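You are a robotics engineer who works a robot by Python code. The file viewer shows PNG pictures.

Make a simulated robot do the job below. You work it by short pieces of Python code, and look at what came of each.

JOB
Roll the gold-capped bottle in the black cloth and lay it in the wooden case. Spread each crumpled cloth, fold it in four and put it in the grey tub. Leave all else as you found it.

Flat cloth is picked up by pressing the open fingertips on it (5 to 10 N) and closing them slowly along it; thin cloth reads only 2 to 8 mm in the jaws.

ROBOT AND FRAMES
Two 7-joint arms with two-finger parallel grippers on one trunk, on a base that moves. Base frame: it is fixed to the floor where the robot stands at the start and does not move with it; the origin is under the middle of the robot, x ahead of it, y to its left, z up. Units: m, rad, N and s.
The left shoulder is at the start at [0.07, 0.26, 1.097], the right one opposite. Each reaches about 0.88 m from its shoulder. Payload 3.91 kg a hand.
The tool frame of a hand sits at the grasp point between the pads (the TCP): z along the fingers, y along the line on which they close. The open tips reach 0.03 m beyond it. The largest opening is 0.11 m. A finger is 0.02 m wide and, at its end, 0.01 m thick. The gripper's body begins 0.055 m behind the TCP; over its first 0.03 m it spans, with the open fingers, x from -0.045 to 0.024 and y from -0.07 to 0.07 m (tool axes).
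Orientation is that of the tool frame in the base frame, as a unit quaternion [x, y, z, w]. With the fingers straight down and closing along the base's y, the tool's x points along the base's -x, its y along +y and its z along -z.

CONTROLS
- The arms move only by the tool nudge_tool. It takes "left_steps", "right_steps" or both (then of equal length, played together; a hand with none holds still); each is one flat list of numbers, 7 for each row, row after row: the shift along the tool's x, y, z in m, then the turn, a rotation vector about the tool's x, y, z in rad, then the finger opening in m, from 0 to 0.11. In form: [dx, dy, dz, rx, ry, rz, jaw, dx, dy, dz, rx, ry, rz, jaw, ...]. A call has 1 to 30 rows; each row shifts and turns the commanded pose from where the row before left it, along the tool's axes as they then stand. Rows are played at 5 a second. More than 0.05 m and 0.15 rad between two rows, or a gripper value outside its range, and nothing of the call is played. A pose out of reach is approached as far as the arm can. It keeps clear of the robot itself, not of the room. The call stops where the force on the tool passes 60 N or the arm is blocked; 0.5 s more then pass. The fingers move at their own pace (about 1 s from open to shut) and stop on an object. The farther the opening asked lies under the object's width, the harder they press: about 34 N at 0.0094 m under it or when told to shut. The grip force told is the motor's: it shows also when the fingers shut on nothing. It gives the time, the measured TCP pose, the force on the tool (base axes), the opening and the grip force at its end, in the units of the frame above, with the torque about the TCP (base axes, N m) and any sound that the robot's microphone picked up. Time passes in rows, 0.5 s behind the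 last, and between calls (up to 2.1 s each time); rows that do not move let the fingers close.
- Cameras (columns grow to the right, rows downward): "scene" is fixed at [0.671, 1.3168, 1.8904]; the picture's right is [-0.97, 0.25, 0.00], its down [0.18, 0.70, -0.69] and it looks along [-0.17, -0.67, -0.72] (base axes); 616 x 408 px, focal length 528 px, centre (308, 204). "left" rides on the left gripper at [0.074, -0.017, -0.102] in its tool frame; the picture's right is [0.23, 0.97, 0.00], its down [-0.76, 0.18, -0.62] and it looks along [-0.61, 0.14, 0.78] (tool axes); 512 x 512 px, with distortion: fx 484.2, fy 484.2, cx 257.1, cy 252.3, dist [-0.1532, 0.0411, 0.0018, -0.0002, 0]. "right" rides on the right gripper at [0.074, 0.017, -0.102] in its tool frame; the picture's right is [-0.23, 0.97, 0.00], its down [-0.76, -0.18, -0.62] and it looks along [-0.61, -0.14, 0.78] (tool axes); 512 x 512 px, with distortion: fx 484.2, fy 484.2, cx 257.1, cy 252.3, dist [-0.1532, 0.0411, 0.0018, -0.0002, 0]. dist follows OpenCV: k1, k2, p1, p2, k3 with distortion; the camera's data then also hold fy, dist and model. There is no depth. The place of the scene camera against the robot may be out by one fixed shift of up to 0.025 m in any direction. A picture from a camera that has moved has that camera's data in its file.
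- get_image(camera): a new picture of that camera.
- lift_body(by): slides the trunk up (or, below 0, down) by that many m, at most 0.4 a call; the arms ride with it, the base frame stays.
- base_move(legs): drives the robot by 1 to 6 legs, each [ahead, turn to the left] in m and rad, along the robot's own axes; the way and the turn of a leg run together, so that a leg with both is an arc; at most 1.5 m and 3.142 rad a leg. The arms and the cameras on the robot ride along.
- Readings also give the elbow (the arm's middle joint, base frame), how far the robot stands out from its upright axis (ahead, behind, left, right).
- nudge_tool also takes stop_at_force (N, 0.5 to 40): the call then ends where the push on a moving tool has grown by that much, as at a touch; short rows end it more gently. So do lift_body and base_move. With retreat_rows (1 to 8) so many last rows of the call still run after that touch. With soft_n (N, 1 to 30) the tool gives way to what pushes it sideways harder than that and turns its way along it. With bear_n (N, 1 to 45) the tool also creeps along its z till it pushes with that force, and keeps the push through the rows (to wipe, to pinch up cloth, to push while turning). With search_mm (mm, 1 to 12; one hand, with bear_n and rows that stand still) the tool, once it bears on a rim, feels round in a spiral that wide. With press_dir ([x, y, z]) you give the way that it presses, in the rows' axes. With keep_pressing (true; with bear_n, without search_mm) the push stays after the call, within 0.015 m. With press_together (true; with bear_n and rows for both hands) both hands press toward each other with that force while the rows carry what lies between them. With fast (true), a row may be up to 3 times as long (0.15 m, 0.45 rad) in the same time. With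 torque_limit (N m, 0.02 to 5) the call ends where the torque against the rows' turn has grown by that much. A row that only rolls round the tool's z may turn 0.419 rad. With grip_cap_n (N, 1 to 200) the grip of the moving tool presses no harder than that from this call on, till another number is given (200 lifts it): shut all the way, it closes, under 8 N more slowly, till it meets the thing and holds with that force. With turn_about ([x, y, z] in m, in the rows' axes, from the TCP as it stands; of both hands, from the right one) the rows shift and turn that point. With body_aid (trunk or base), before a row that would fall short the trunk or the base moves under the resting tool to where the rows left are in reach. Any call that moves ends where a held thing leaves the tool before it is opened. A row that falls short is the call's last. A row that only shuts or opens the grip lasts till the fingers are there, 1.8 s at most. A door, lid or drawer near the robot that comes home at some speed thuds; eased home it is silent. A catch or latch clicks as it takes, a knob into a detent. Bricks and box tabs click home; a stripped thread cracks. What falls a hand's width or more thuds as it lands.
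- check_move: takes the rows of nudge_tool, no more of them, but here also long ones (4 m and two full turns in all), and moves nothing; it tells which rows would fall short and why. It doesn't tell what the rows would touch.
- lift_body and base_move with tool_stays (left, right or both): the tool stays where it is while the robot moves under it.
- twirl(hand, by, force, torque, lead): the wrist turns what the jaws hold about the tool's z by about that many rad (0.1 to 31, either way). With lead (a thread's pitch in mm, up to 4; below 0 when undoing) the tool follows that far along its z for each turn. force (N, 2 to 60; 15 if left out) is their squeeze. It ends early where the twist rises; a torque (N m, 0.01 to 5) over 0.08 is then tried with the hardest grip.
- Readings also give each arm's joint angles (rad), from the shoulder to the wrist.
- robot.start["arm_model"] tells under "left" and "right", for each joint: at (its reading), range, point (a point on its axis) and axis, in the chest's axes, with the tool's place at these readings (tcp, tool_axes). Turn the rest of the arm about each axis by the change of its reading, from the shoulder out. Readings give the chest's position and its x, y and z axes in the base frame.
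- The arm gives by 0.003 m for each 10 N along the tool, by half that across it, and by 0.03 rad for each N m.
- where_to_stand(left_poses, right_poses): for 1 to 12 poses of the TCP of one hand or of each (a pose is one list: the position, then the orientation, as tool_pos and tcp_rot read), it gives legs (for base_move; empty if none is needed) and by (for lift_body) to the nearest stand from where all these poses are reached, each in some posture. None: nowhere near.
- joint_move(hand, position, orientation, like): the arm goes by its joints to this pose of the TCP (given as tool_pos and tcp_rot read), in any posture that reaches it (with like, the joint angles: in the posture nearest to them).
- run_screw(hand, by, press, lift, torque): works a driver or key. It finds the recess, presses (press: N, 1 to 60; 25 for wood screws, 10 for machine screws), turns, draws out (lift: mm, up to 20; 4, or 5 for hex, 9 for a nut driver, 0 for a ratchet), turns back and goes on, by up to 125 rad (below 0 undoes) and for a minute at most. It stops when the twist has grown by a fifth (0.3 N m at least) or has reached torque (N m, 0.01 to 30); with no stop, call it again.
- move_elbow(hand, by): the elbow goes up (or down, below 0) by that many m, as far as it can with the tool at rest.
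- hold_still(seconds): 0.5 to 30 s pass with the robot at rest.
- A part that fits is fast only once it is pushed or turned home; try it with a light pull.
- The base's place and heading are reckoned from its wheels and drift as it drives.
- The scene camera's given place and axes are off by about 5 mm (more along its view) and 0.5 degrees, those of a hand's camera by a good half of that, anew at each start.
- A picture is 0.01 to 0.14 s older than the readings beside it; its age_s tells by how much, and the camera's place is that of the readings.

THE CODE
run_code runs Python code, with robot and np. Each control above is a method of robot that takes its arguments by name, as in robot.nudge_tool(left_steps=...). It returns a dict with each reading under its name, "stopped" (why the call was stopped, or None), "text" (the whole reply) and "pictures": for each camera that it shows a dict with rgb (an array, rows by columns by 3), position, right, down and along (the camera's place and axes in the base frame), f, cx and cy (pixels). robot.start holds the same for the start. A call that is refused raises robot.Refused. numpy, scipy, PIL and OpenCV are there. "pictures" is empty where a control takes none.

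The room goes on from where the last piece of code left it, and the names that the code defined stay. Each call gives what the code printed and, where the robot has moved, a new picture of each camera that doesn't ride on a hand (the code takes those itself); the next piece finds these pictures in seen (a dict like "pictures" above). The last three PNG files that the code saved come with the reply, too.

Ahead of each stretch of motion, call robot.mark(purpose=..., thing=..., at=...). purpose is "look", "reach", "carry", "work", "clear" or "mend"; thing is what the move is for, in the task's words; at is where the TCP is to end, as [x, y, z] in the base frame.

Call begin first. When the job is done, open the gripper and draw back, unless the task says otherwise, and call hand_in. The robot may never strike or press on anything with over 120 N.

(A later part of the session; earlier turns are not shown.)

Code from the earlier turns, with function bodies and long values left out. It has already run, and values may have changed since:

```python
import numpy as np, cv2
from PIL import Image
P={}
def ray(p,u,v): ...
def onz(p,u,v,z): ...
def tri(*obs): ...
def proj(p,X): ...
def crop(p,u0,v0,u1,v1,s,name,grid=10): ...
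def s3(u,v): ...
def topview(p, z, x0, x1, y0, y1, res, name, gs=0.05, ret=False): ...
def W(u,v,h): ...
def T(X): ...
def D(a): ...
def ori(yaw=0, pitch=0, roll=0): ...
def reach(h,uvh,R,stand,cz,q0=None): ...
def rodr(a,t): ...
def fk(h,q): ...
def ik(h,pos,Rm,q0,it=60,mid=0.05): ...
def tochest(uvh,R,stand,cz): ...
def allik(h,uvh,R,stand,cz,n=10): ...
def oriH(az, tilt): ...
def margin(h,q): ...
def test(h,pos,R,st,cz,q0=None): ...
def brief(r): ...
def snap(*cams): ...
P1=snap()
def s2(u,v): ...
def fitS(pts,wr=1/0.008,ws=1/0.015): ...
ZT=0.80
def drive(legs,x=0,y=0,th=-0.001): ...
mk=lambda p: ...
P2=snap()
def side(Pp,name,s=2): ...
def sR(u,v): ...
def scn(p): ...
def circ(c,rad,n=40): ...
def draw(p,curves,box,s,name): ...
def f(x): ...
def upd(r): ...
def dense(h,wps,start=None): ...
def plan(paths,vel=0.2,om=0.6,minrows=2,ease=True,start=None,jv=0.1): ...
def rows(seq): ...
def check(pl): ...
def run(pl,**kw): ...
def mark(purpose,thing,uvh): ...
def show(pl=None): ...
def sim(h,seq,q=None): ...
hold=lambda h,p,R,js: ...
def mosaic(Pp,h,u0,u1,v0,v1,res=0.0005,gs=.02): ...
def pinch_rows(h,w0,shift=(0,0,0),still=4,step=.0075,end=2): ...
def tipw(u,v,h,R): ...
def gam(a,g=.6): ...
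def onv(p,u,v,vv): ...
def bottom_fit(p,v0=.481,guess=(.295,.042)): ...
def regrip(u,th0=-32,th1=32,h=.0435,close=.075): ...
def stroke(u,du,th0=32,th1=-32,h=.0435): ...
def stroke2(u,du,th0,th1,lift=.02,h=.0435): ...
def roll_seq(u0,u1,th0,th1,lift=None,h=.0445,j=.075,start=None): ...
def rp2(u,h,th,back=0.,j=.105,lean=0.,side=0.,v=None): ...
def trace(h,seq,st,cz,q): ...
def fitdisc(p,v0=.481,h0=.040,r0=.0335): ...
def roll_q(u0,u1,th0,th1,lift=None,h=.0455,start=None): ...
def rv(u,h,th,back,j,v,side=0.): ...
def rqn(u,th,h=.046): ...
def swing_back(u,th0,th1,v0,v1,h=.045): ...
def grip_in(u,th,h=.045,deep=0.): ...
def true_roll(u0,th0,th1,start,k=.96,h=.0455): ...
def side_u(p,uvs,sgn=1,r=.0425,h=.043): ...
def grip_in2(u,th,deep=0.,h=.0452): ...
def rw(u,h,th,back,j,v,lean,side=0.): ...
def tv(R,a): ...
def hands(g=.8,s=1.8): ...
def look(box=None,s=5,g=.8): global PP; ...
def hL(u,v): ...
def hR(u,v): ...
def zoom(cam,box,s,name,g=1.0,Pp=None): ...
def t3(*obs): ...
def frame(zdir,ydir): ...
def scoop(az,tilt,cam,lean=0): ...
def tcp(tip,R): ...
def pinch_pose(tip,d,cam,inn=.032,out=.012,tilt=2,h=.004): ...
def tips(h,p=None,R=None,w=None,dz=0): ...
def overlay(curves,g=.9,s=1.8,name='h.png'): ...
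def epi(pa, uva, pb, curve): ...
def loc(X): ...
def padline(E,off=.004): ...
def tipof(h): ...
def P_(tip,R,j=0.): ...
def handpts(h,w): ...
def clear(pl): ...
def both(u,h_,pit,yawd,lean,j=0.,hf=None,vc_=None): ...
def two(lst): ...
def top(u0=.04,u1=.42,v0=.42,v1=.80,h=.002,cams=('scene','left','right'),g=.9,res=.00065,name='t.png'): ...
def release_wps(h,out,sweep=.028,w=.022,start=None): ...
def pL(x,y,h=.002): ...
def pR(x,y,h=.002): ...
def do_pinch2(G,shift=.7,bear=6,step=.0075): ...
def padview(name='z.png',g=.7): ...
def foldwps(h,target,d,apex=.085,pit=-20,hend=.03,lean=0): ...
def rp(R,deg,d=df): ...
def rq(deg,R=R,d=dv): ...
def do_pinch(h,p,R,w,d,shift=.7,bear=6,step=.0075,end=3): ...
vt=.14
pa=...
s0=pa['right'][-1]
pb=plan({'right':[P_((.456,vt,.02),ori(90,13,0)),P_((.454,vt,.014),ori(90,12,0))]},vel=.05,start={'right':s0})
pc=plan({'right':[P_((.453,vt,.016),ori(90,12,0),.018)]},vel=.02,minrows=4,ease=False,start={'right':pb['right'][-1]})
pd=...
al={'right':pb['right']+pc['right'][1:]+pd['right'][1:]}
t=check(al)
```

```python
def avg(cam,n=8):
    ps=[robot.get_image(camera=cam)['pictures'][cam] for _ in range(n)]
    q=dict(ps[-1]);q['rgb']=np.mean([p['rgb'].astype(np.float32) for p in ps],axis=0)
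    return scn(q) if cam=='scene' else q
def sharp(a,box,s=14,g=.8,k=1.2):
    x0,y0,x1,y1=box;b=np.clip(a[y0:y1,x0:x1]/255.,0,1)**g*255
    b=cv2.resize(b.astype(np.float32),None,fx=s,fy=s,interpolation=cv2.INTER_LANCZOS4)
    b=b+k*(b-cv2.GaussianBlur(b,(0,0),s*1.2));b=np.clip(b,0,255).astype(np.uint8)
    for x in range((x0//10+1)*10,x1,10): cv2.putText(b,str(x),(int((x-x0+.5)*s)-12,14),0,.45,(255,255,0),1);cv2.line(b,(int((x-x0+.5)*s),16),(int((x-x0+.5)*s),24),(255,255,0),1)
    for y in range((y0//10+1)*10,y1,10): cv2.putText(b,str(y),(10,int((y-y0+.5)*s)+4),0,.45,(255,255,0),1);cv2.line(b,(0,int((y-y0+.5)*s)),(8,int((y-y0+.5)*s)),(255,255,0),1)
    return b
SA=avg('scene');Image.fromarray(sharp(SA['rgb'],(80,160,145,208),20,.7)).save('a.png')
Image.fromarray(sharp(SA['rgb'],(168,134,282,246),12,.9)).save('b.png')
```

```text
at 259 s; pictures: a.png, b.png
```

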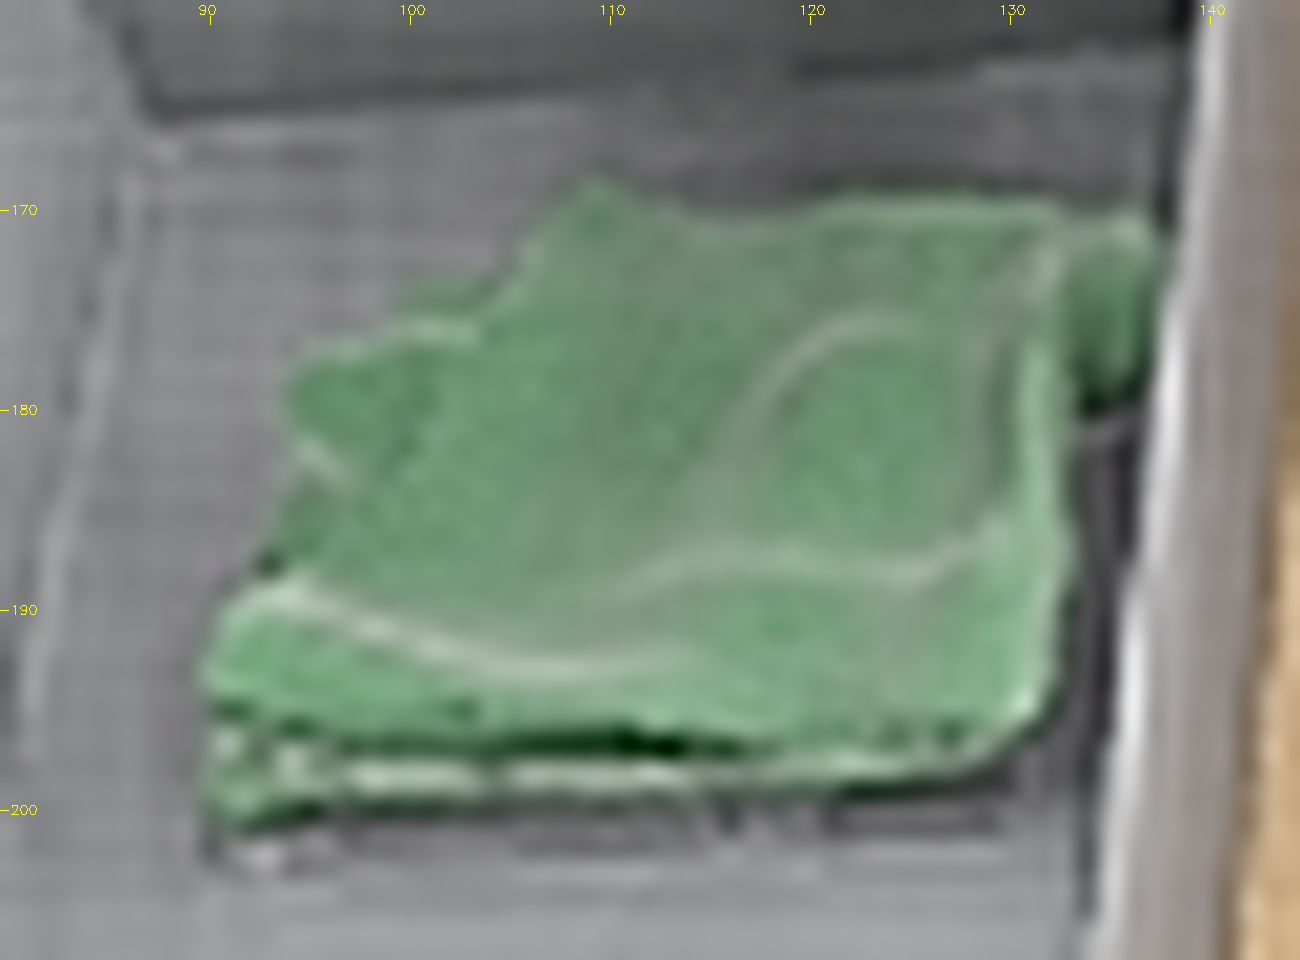

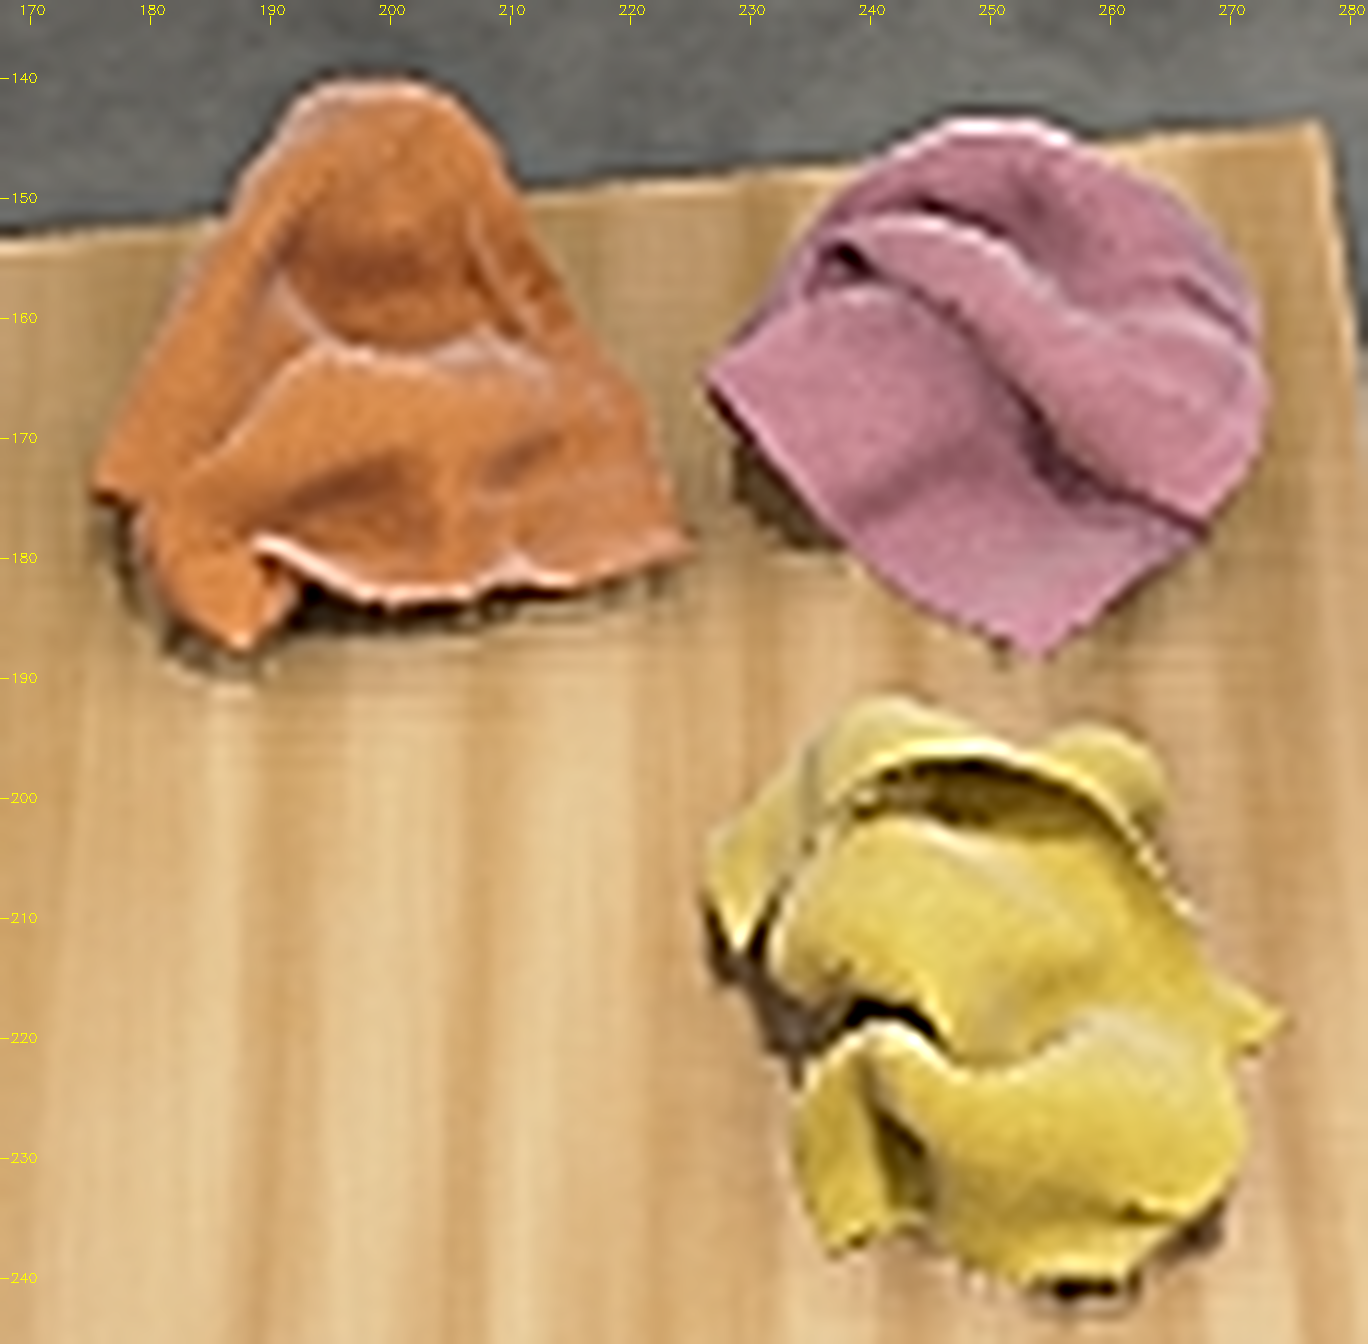

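```python
Rg=ori(90,14,0)
pl=plan({'right':[P_((.505,.08,.075),Rg,.034)]},vel=.1);p2=plan({'right':[P_((.508,.08,.008),Rg,.034),P_((.545,.085,.02),ori(90,20,0),0)]},start={'right':pl['right'][-1]})
t=check({'right':pl['right']+p2['right'][1:]});print(t,clear(pl),clear(p2))
if 'short' not in t:
    mark('mend','green cloth (top corner)',pl['right'][-1][0]);run(pl);show(pl);PR0=PP['right'];look()
    top(.39,.62,.02,.25,h=.012,cams=('scene','right'),res=.0003,g=.75);Image.fromarray(gam(PP['right']['rgb'][:380],.65)).resize((1536,1140),Image.BICUBIC).save('h.png')
```

```text
every row is in reach {'right': {}} {'right': {'tubF': (0.015, 3), 'tubR': (0.018, 3), 'wall': (0.022, 5)}}
stop: None t 260.8 chest z 1.1724 []
  left [0.2598 0.8004 0.1996] F [0.2 0.  0. ] w 0.0311 0.0 q [ 1.76  1.01 -1.72  1.99 -0.9   0.45  0.37] 
  right [0.498  0.0799 0.1043] F [0.7 0.2 0.1] w 0.0329 0.1 q [ 1.66  0.48 -2.21  0.5  -1.04  0.52  0.22] err [ 0.3 -0.1  0.2] mm 0.3 deg
at 261 s; pictures: scene, t.png, h.png
```

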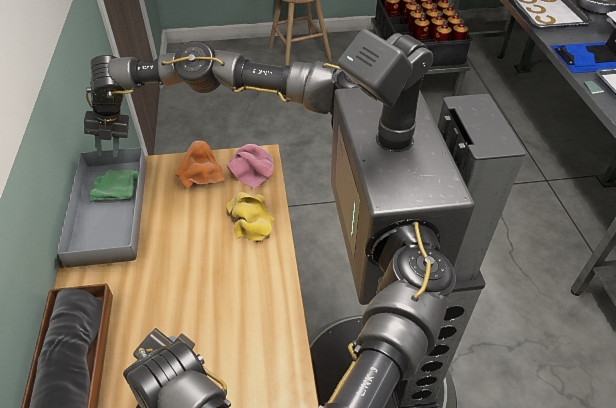

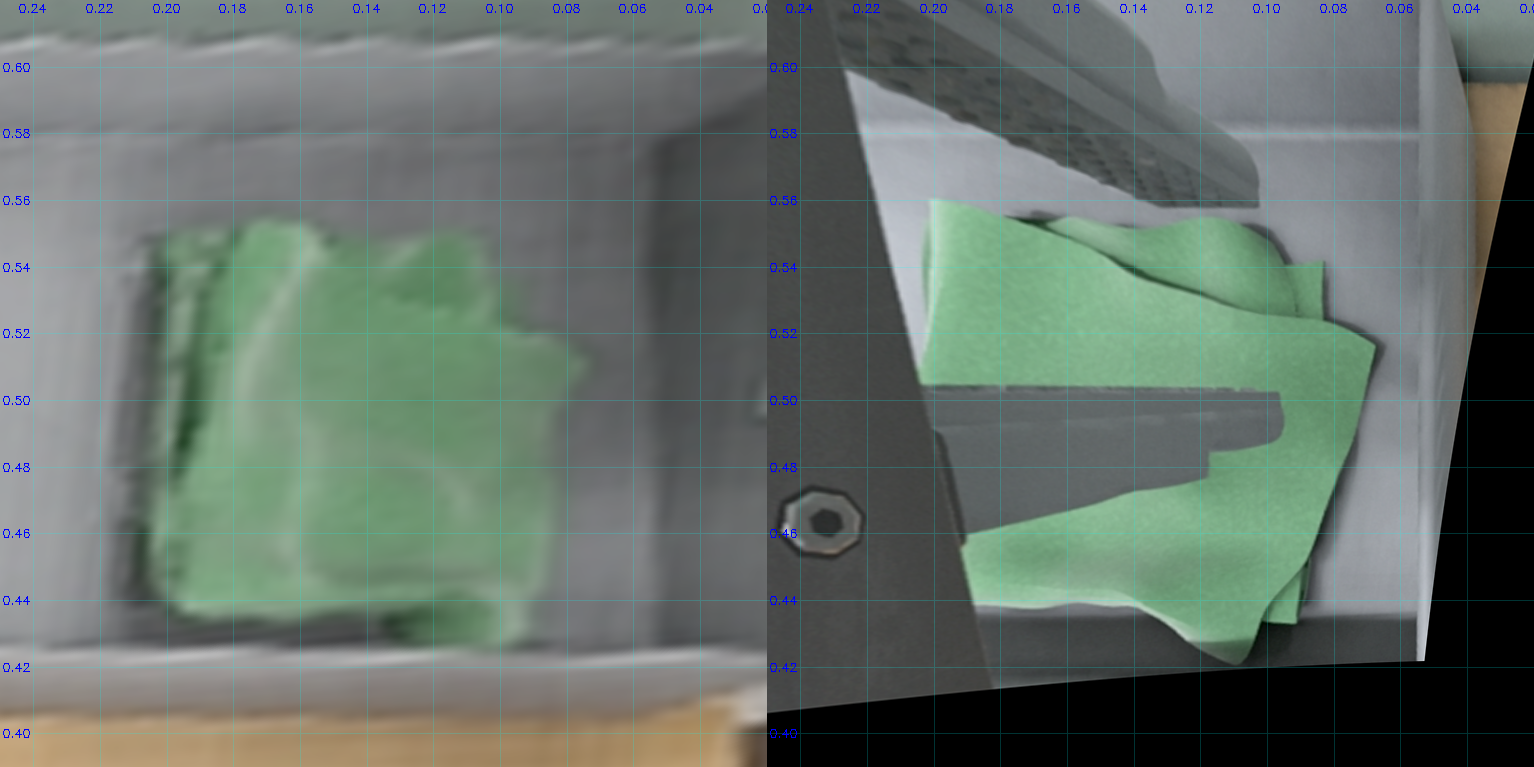

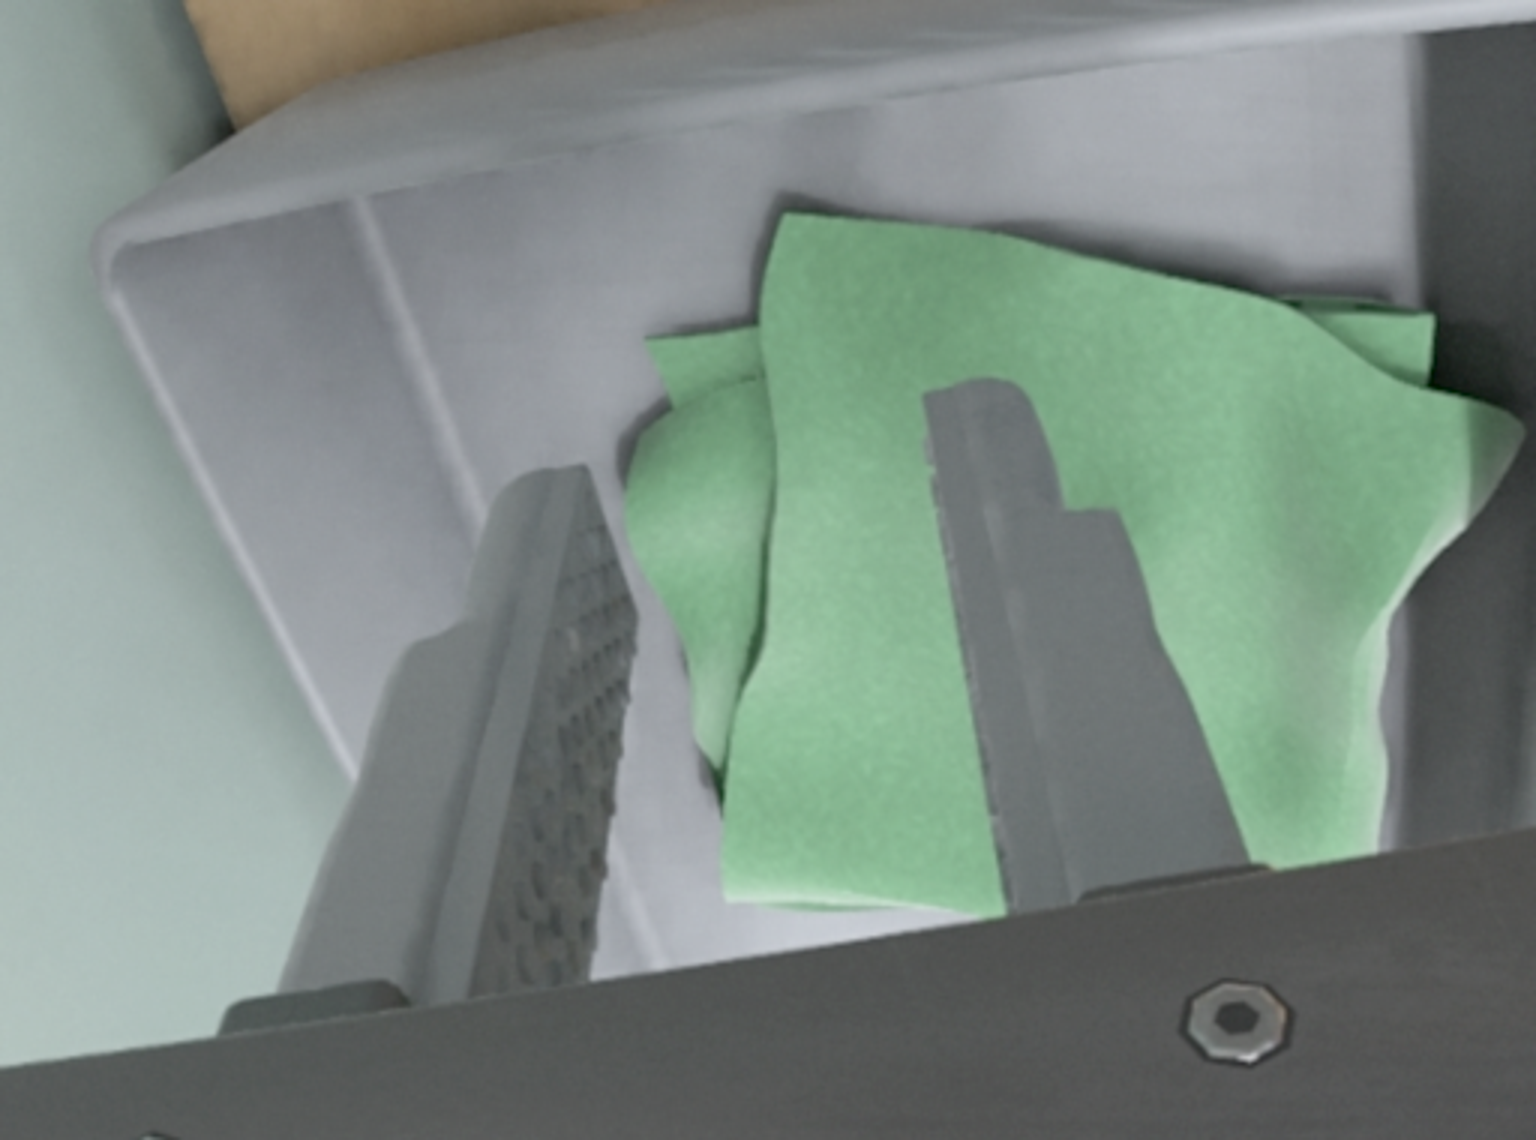

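```python
r_=PP['right'];f3=lambda x,y:((x+.5)/3-.5,(y+.5)/3-.5)
print(t3((r_,*f3(785,213)),(PP['scene'],109.5,168.3)),t3((r_,*f3(645,340)),(PP['scene'],99.5,174)),t3((r_,*f3(645,340)),(PR0,122,0)))
for xy in[(785,213),(900,222),(1000,235),(1130,270),(645,340),(757,325),(1433,315)]: print(xy,T(onz(r_,*f3(*xy),ZT+.006)).round(4))
```

```text
(array([0.5146, 0.0684, 0.0085]), array([2.8, 2.8])) (array([0.542 , 0.0857, 0.0052]), array([2.6, 2.6])) (array([0.5466, 0.0876, 0.0013]), array([0.1, 0.1]))
(785, 213) [0.5182 0.0696 0.006 ]
(900, 222) [0.5023 0.0731 0.006 ]
(1000, 235) [0.4889 0.0768 0.006 ]
(1130, 270) [0.472  0.0839 0.006 ]
(645, 340) [0.5445 0.0858 0.006 ]
(757, 325) [0.5264 0.0857 0.006 ]
(1433, 315) [0.4324 0.0942 0.006 ]
at 261 s; pictures: none, as the robot has not moved
```

```python
pl=plan({'right':[P_((.511,.0735,.04),Rg,.008),P_((.511,.0735,.010),Rg,0.)]},vel=.06,jv=.06)
p0=pl['right'][-1][0];seq=[(p0,Rg,0)]*5+[(p0+np.array([.027,.002,0])*k,Rg,0) for k in(.1,.27,.45,.63,.81,.95,1)]
t=check({'right':pl['right']+seq[1:]});print(t,clear({'right':seq}))
if 'short' not in t:
    mark('mend','green cloth (top corner)',seq[-1][0]);run(pl);show(pl)
    run({'right':seq},bear_n=2,press_dir=[float(x) for x in Rg.inv().apply([0,0,-1])]);show({'right':seq});look()
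    Image.fromarray(gam(PP['right']['rgb'][:380],.65)).resize((1024,760),Image.BICUBIC).save('h.png')
```

```text
right hand would fall short: row 14, 15, 16, 17 (row 14: joint 3 at its end (1 is at the shoulder); short by 0.005 m and 0.0 rad; the last pose is in reach with the trunk moved by -0.05 m; with body_aid the robot looks for a place from which the rows are in reach) {'right': {'tubF': (0.018, 0), 'tubR': (0.017, 5), 'wall': (0.019, 11)}}
at 261 s; pictures: scene
```

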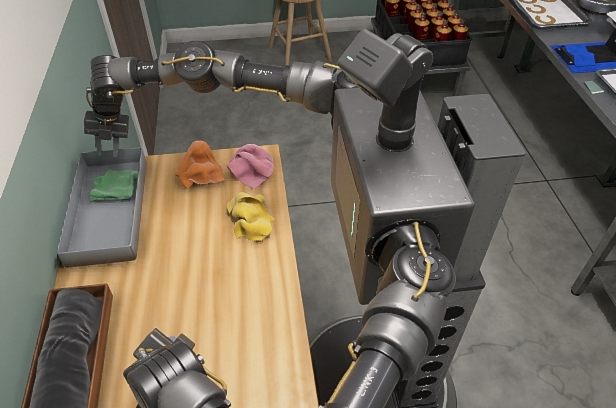

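```python
Rg=ori(90,16,0)
pl=plan({'right':[P_((.512,.0735,.04),Rg,.008),P_((.512,.0735,.0105),Rg,0.)]},vel=.06,jv=.06)
seq=[pl['right'][-1]]*5+[P_(np.array([.512,.0735,.0105])+np.array([.028,.002,0])*k,ori(90,16+5*k,0),0) for k in(.1,.27,.45,.63,.81,.95,1)]
t=check({'right':pl['right']+seq[1:]});print(t,clear({'right':seq}))
if 'short' not in t:
    mark('mend','green cloth (top corner)',seq[-1][0]);run(pl);show(pl)
    run({'right':seq},bear_n=2,press_dir=[float(x) for x in Rg.inv().apply([0,0,-1])]);show({'right':seq});look()
    Image.fromarray(gam(PP['right']['rgb'][:380],.65)).resize((1024,760),Image.BICUBIC).save('h.png')
```

```text
every row is in reach {'right': {'tubF': (0.015, 0), 'tubR': (0.01, 11), 'wall': (0.029, 11)}}
stop: None t 262.5 chest z 1.1718 []
  left [0.26   0.8007 0.1993] F [ 0.2 -0.1 -0.5] w 0.0311 0.0 q [ 1.76  1.01 -1.72  1.99 -0.9   0.45  0.37] 
  right [0.5041 0.0737 0.0395] F [ 0.8 -0.5  0.1] w 0.0 26.5 q [ 1.52  0.44 -2.26  0.4  -0.87  0.57  0.28] err [0.3 0.2 0.2] mm 0.2 deg
stop: None t 265.0 chest z 1.1718 []
  left [0.2595 0.8007 0.1996] F [ 0.2 -0.1 -0.2] w 0.0311 0.0 q [ 1.76  1.01 -1.72  1.99 -0.9   0.45  0.37] 
  right [0.529  0.076  0.0377] F [-0.1 -0.3  2.7] w 0.0 26.6 q [ 1.47  0.39 -2.35  0.27 -0.71  0.65  0.38] err [-0.3  0.5 -0.8] mm 0.6 deg
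at 265 s; pictures: scene, h.png
```

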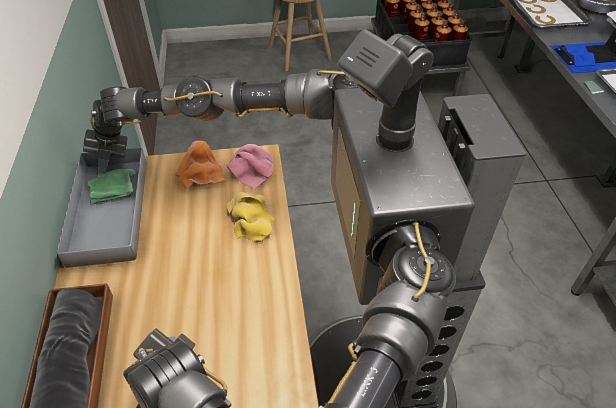

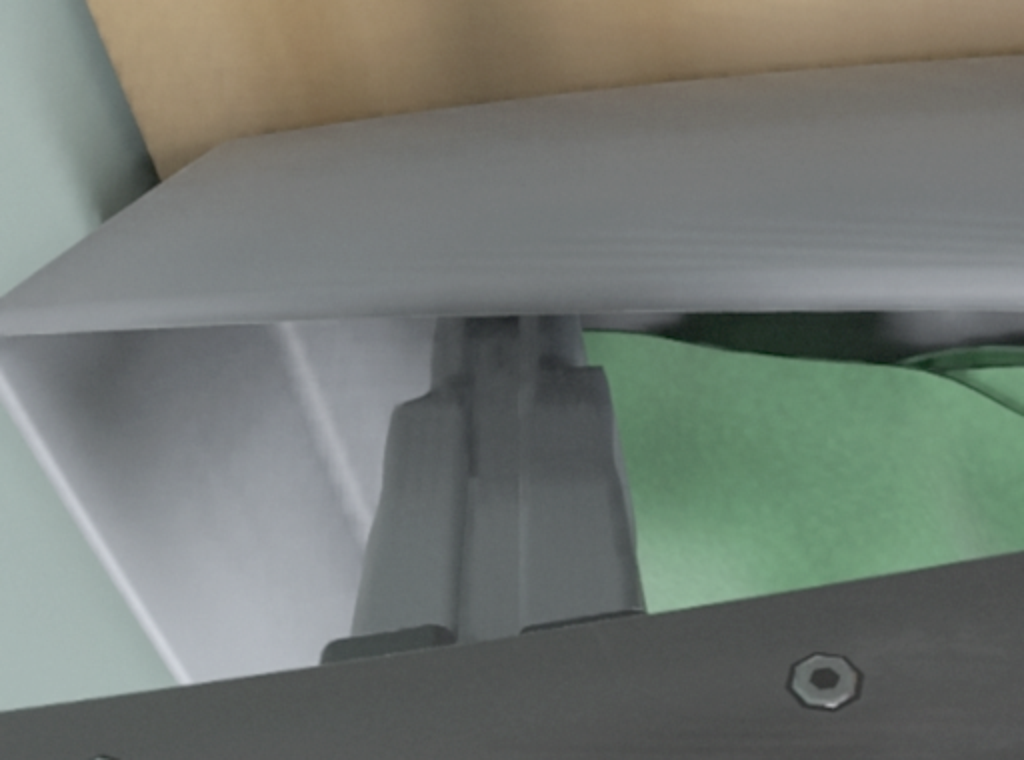

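```python
pl=plan({'right':[P_((.538,.077,.025),ori(90,21,0),0),P_((.515,.085,.10),ori(90,18,0),.02)]},vel=.1)
print(check(pl),clear(pl));mark('clear','green cloth (top corner)',pl['right'][-1][0]);run(pl);show(pl);look()
top(.39,.62,.02,.25,h=.012,cams=('scene','right'),res=.0003,g=.75)
```

```text
every row is in reach {'right': {'tubR': (0.01, 0), 'wall': (0.029, 0)}}
stop: None t 266.7 chest z 1.1718 []
  left [0.26   0.8006 0.1993] F [ 0.2 -0.1 -0.2] w 0.0311 0.0 q [ 1.76  1.01 -1.72  1.99 -0.9   0.45  0.37] 
  right [0.5058 0.0841 0.1275] F [0.6 0.  0.1] w 0.0182 0.1 q [ 1.69  0.56 -2.04  0.63 -1.07  0.34  0.21] err [ 0.  -0.9 -1. ] mm 0.5 deg
at 267 s; pictures: scene, h.png, t.png
```

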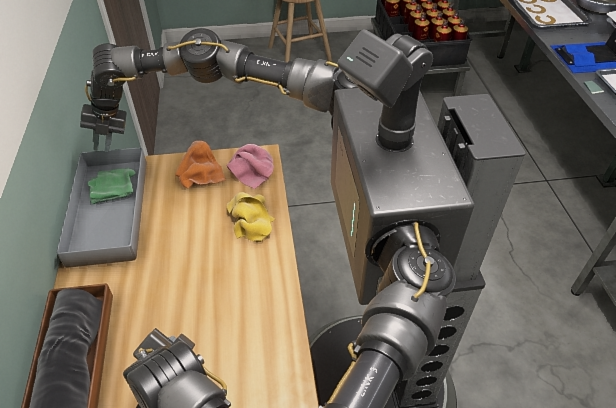

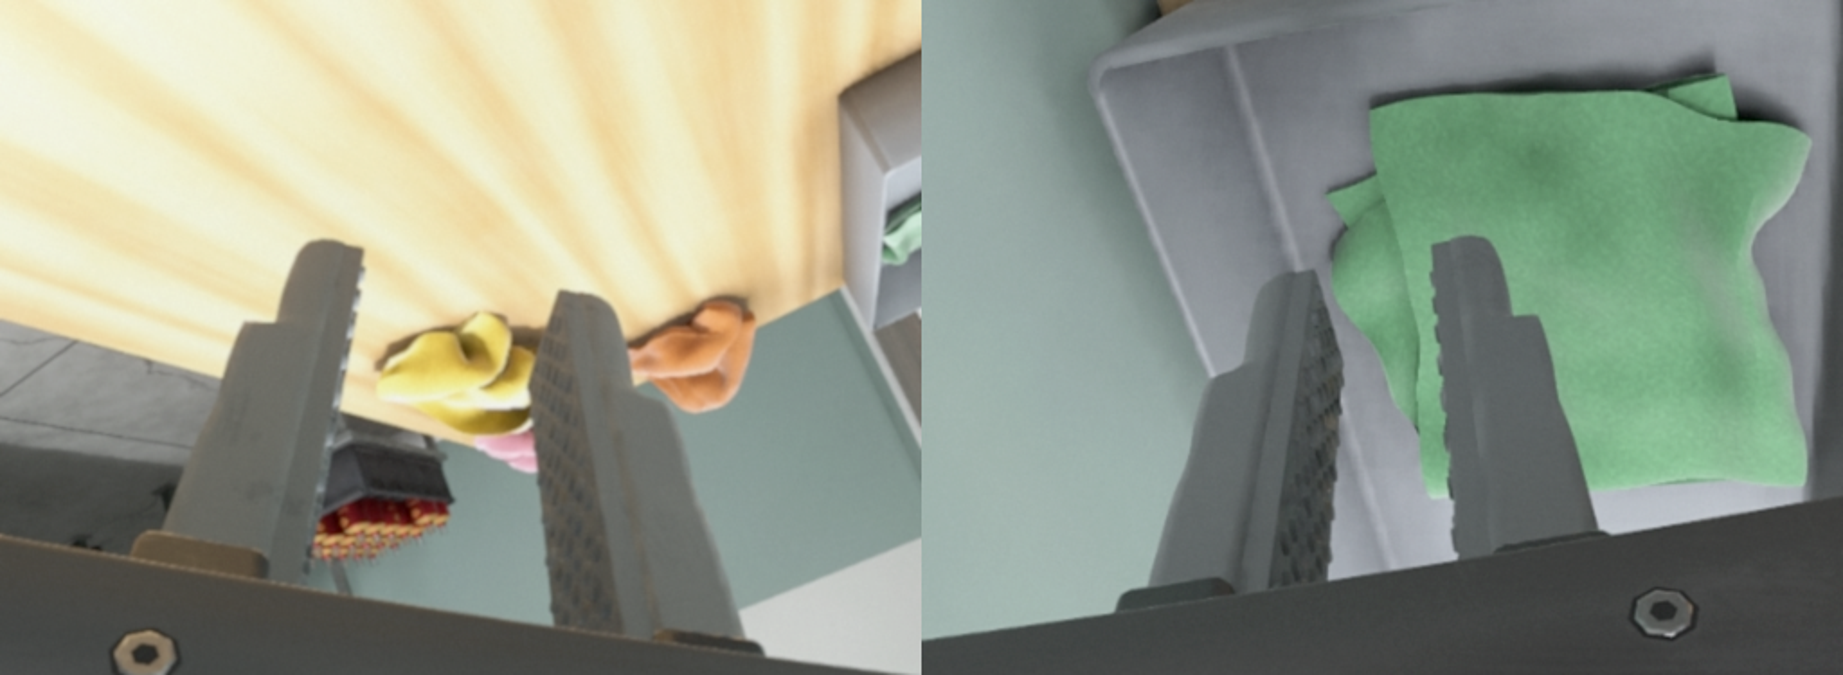

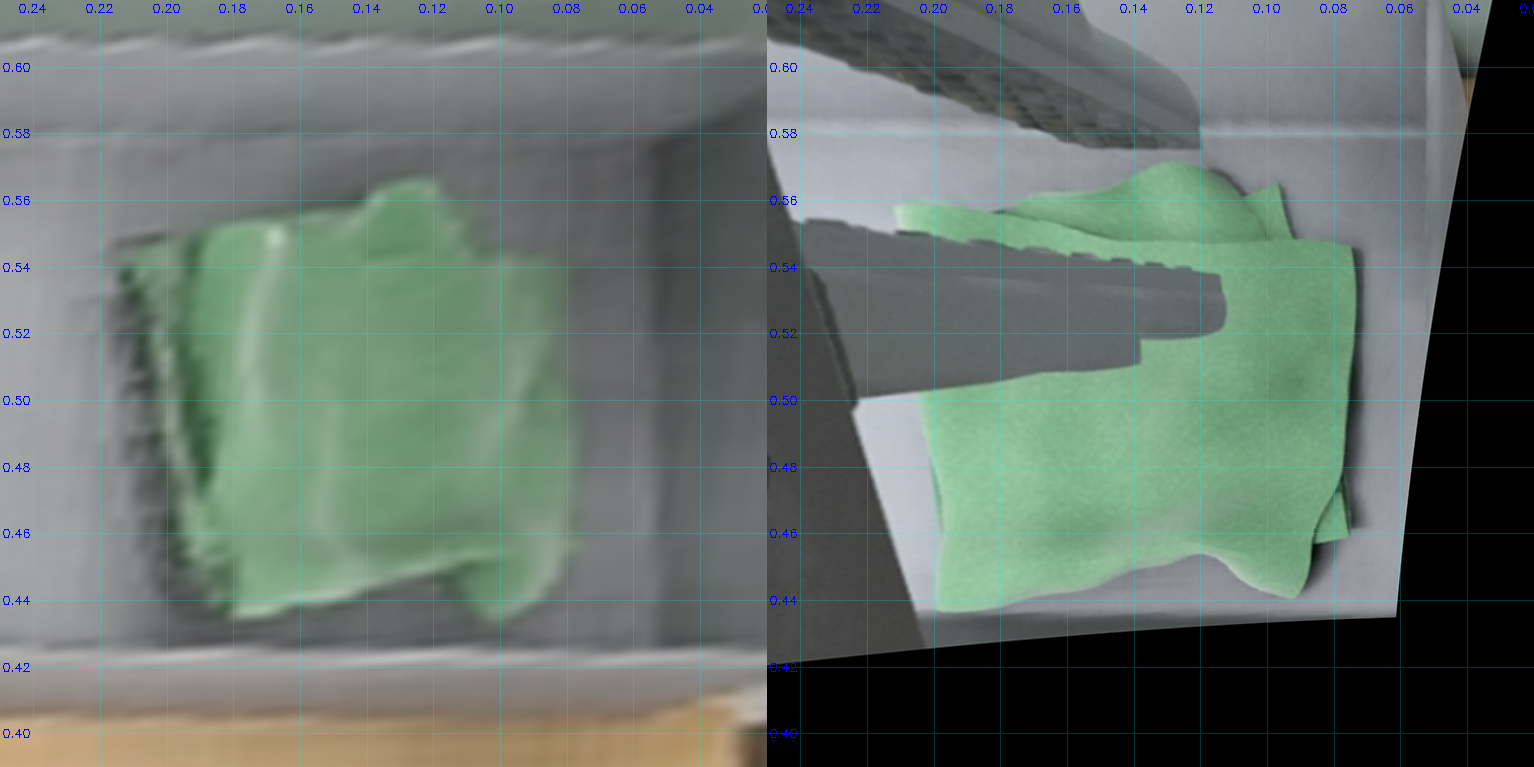

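```python
LA=avg('left',4)
Image.fromarray(sharp(LA['rgb'],(200,155,430,270),8,1.0,.6)).save('a.png')
for nm,Q in(('P',P),('P1',P1),('P2',P2)):
    for c in Q:
        if c!='scene':
            print(nm,c,T(Q[c]['position']).round(2),proj(Q[c],np.array([W(.23,.15,.02),W(.08,.15,.02),W(.09,.34,.02)])).round(0).tolist())
for uv in[(225,179),(175.5,174.5),(187.3,187.5),(189,178.5),(253.5,188),(226,165),(229,212.5),(274.5,218.5),(237,238)]: print(uv,[T(onz(SA,*uv,ZT+h_)).round(3)[:2].tolist() for h_ in(.002,.015)])
```

```text
P left [-0.39  0.52  0.36] [[-175.0, 371.0], [-207.0, 291.0], [-38.0, 341.0]]
P right [-0.2  -0.05  0.45] [[459.0, 295.0], [478.0, 192.0], [638.0, 187.0]]
P1 left [-0.18  0.33  0.39] [[565.0, 260.0], [450.0, 219.0], [589.0, 35.0]]
P1 right [-0.2  -0.05  0.45] [[459.0, 295.0], [478.0, 192.0], [638.0, 187.0]]
P2 left [0.02 0.97 0.46] [[265.0, 463.0], [185.0, 453.0], [207.0, 395.0]]
P2 right [-0.05  0.6   0.52] [[-19.0, 240.0], [-84.0, 144.0], [56.0, 109.0]]
(225, 179) [[0.173, 0.153], [0.172, 0.167]]
(175.5, 174.5) [[0.318, 0.115], [0.315, 0.129]]
(187.3, 187.5) [[0.282, 0.174], [0.28, 0.188]]
(189, 178.5) [[0.278, 0.137], [0.276, 0.151]]
(253.5, 188) [[0.093, 0.201], [0.093, 0.214]]
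(226, 165) [[0.168, 0.093], [0.167, 0.107]]
(229, 212.5) [[0.166, 0.288], [0.166, 0.3]]
(274.5, 218.5) [[0.044, 0.327], [0.044, 0.338]]
(237, 238) [[0.149, 0.382], [0.148, 0.393]]
at 267 s; pictures: a.png
```

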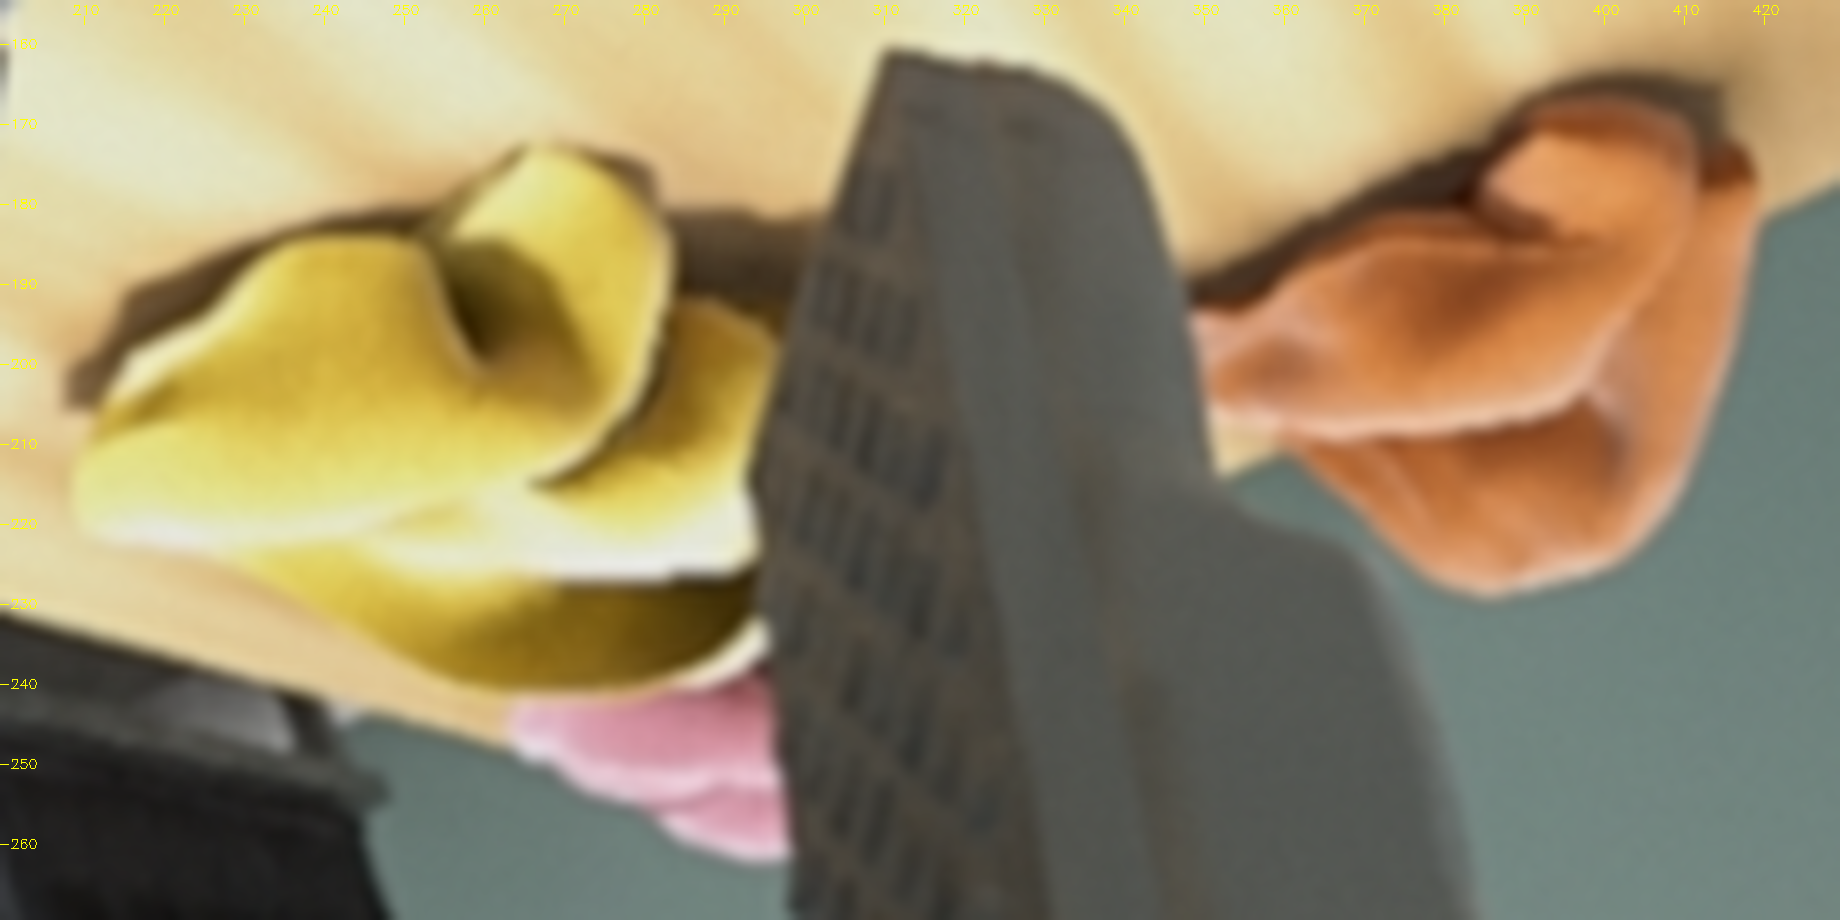

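```python
Image.fromarray(sharp(P['right']['rgb'].astype(float),(380,130,512,350),6,1.0,.6)).save('a.png')
Image.fromarray(sharp(P1['left']['rgb'].astype(float),(370,130,512,300),7,1.0,.6)).save('b.png')
Image.fromarray(sharp(P2['right']['rgb'].astype(float),(0,40,130,190),7,1.0,.6)).save('c.png')
```

```text
at 267 s; pictures: a.png, b.png, c.png
```

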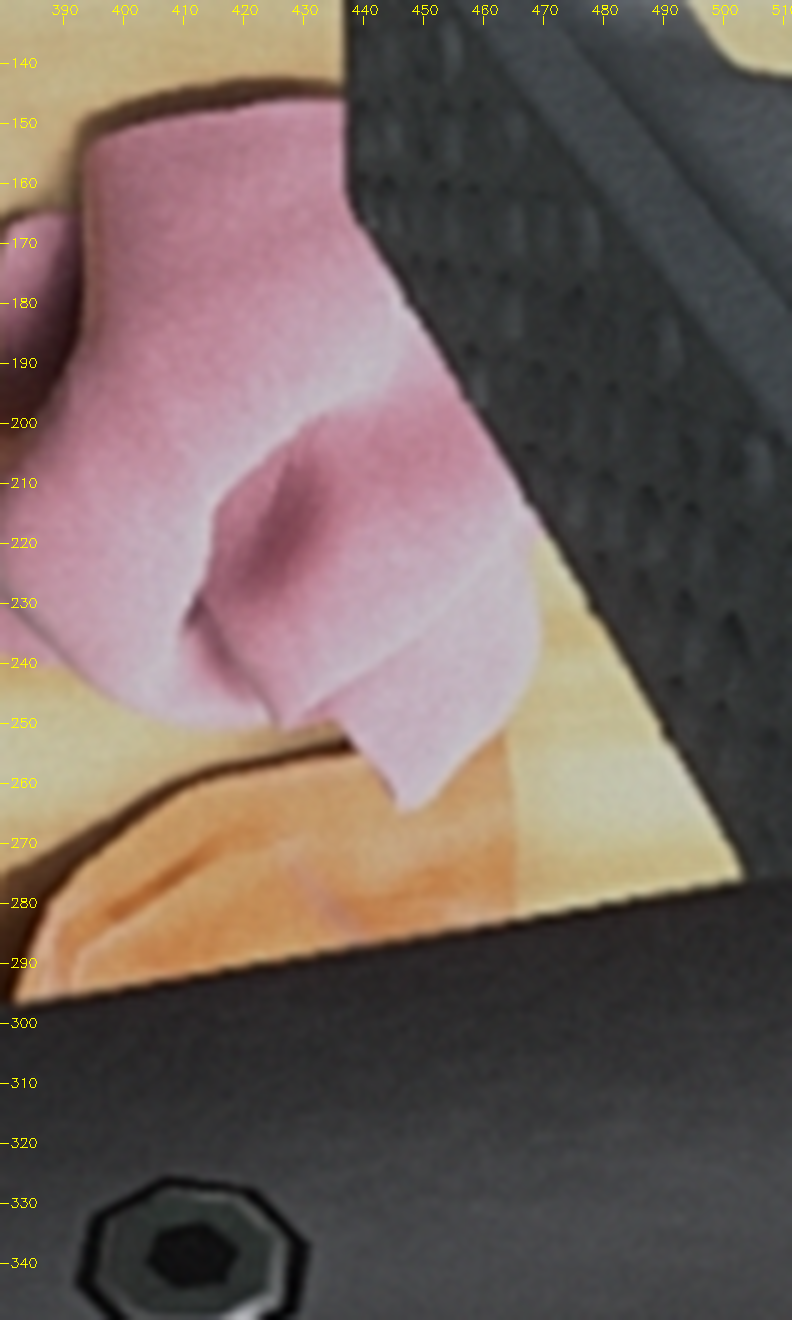

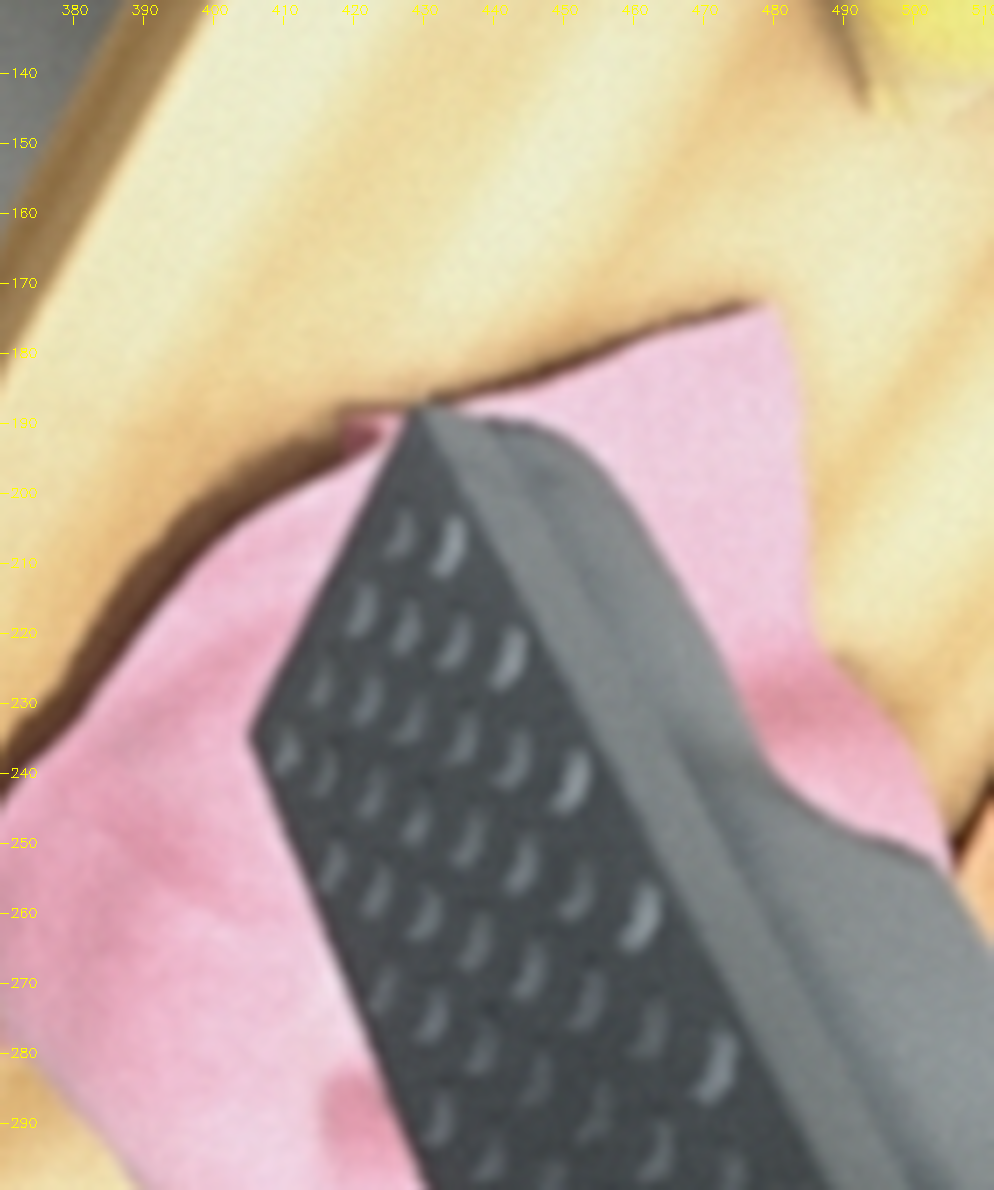

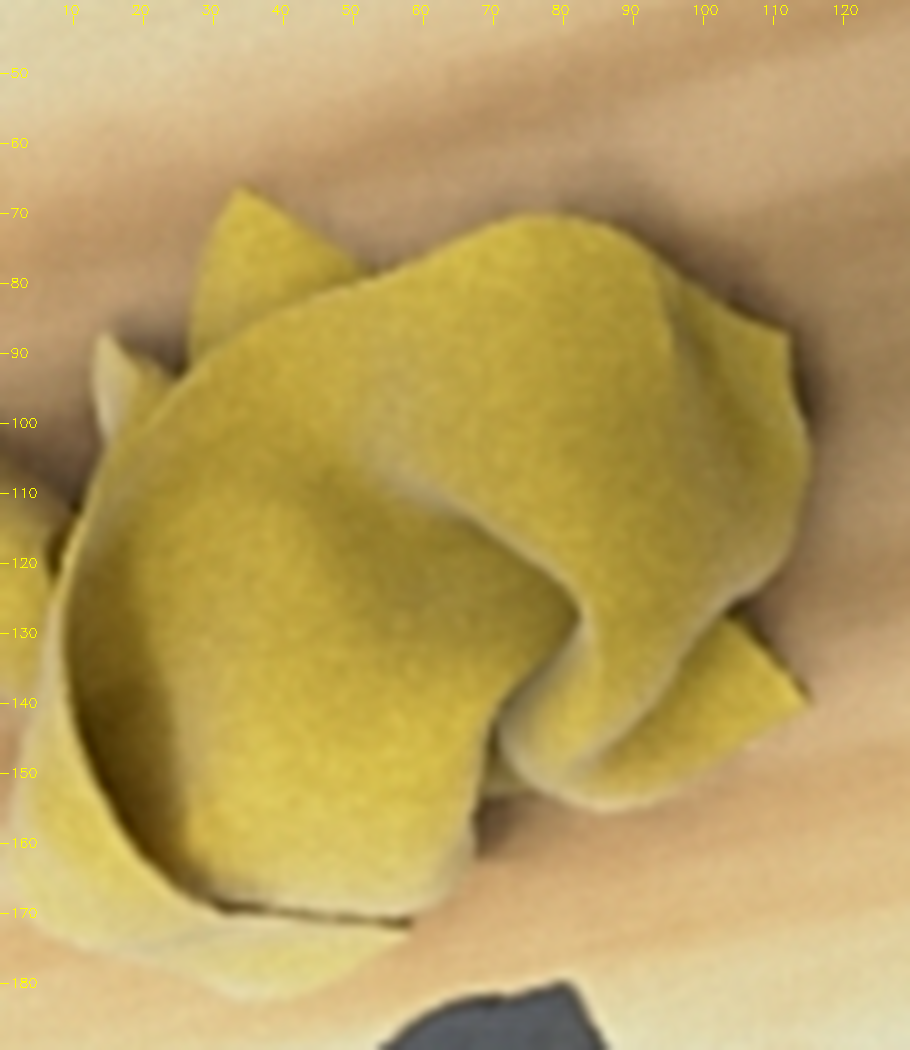

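```python
dO=np.array([np.cos(np.radians(-42)),np.sin(np.radians(-42))])
gO=pinch_pose((.172,.16),dO,1,inn=.034,out=.011)
pl=plan({'right':[P_((.40,.11,.135),ori(78,10,0),.03),P_((.27,.14,.125),ori(60,3,0),.045),(gO[0]+[0,0,.08],gO[1],gO[2])]},vel=.18)
p2=plan({'right':[(gO[0],gO[1],gO[2])]},start={'right':pl['right'][-1]})
t=check({'right':pl['right']+p2['right'][1:]});print(t,clear(pl))
if 'short' not in t:
    mark('reach','orange cloth (corner)',gO[0]+[0,0,.08]);run(pl);show(pl);look();overlay(tips('right',gO[0],gO[1],gO[2]));top(.0,.38,.0,.38,h=.003,cams=('scene','right'),res=.0005)
```

```text
every row is in reach {'right': {}}
stop: None t 269.4 chest z 1.1718 []
  left [0.2595 0.8003 0.1997] F [ 0.1 -0.1 -0.1] w 0.0311 0.1 q [ 1.76  1.01 -1.72  1.99 -0.9   0.45  0.37] 
  right [0.1789 0.1527 0.1155] F [0.8 0.2 0.1] w 0.0455 0.0 q [ 2.01  1.11 -2.13  2.21 -1.34  0.02  1.79] err [-0.8 -0.3  1.5] mm 0.3 deg
at 269 s; pictures: scene, h.png, t.png
```

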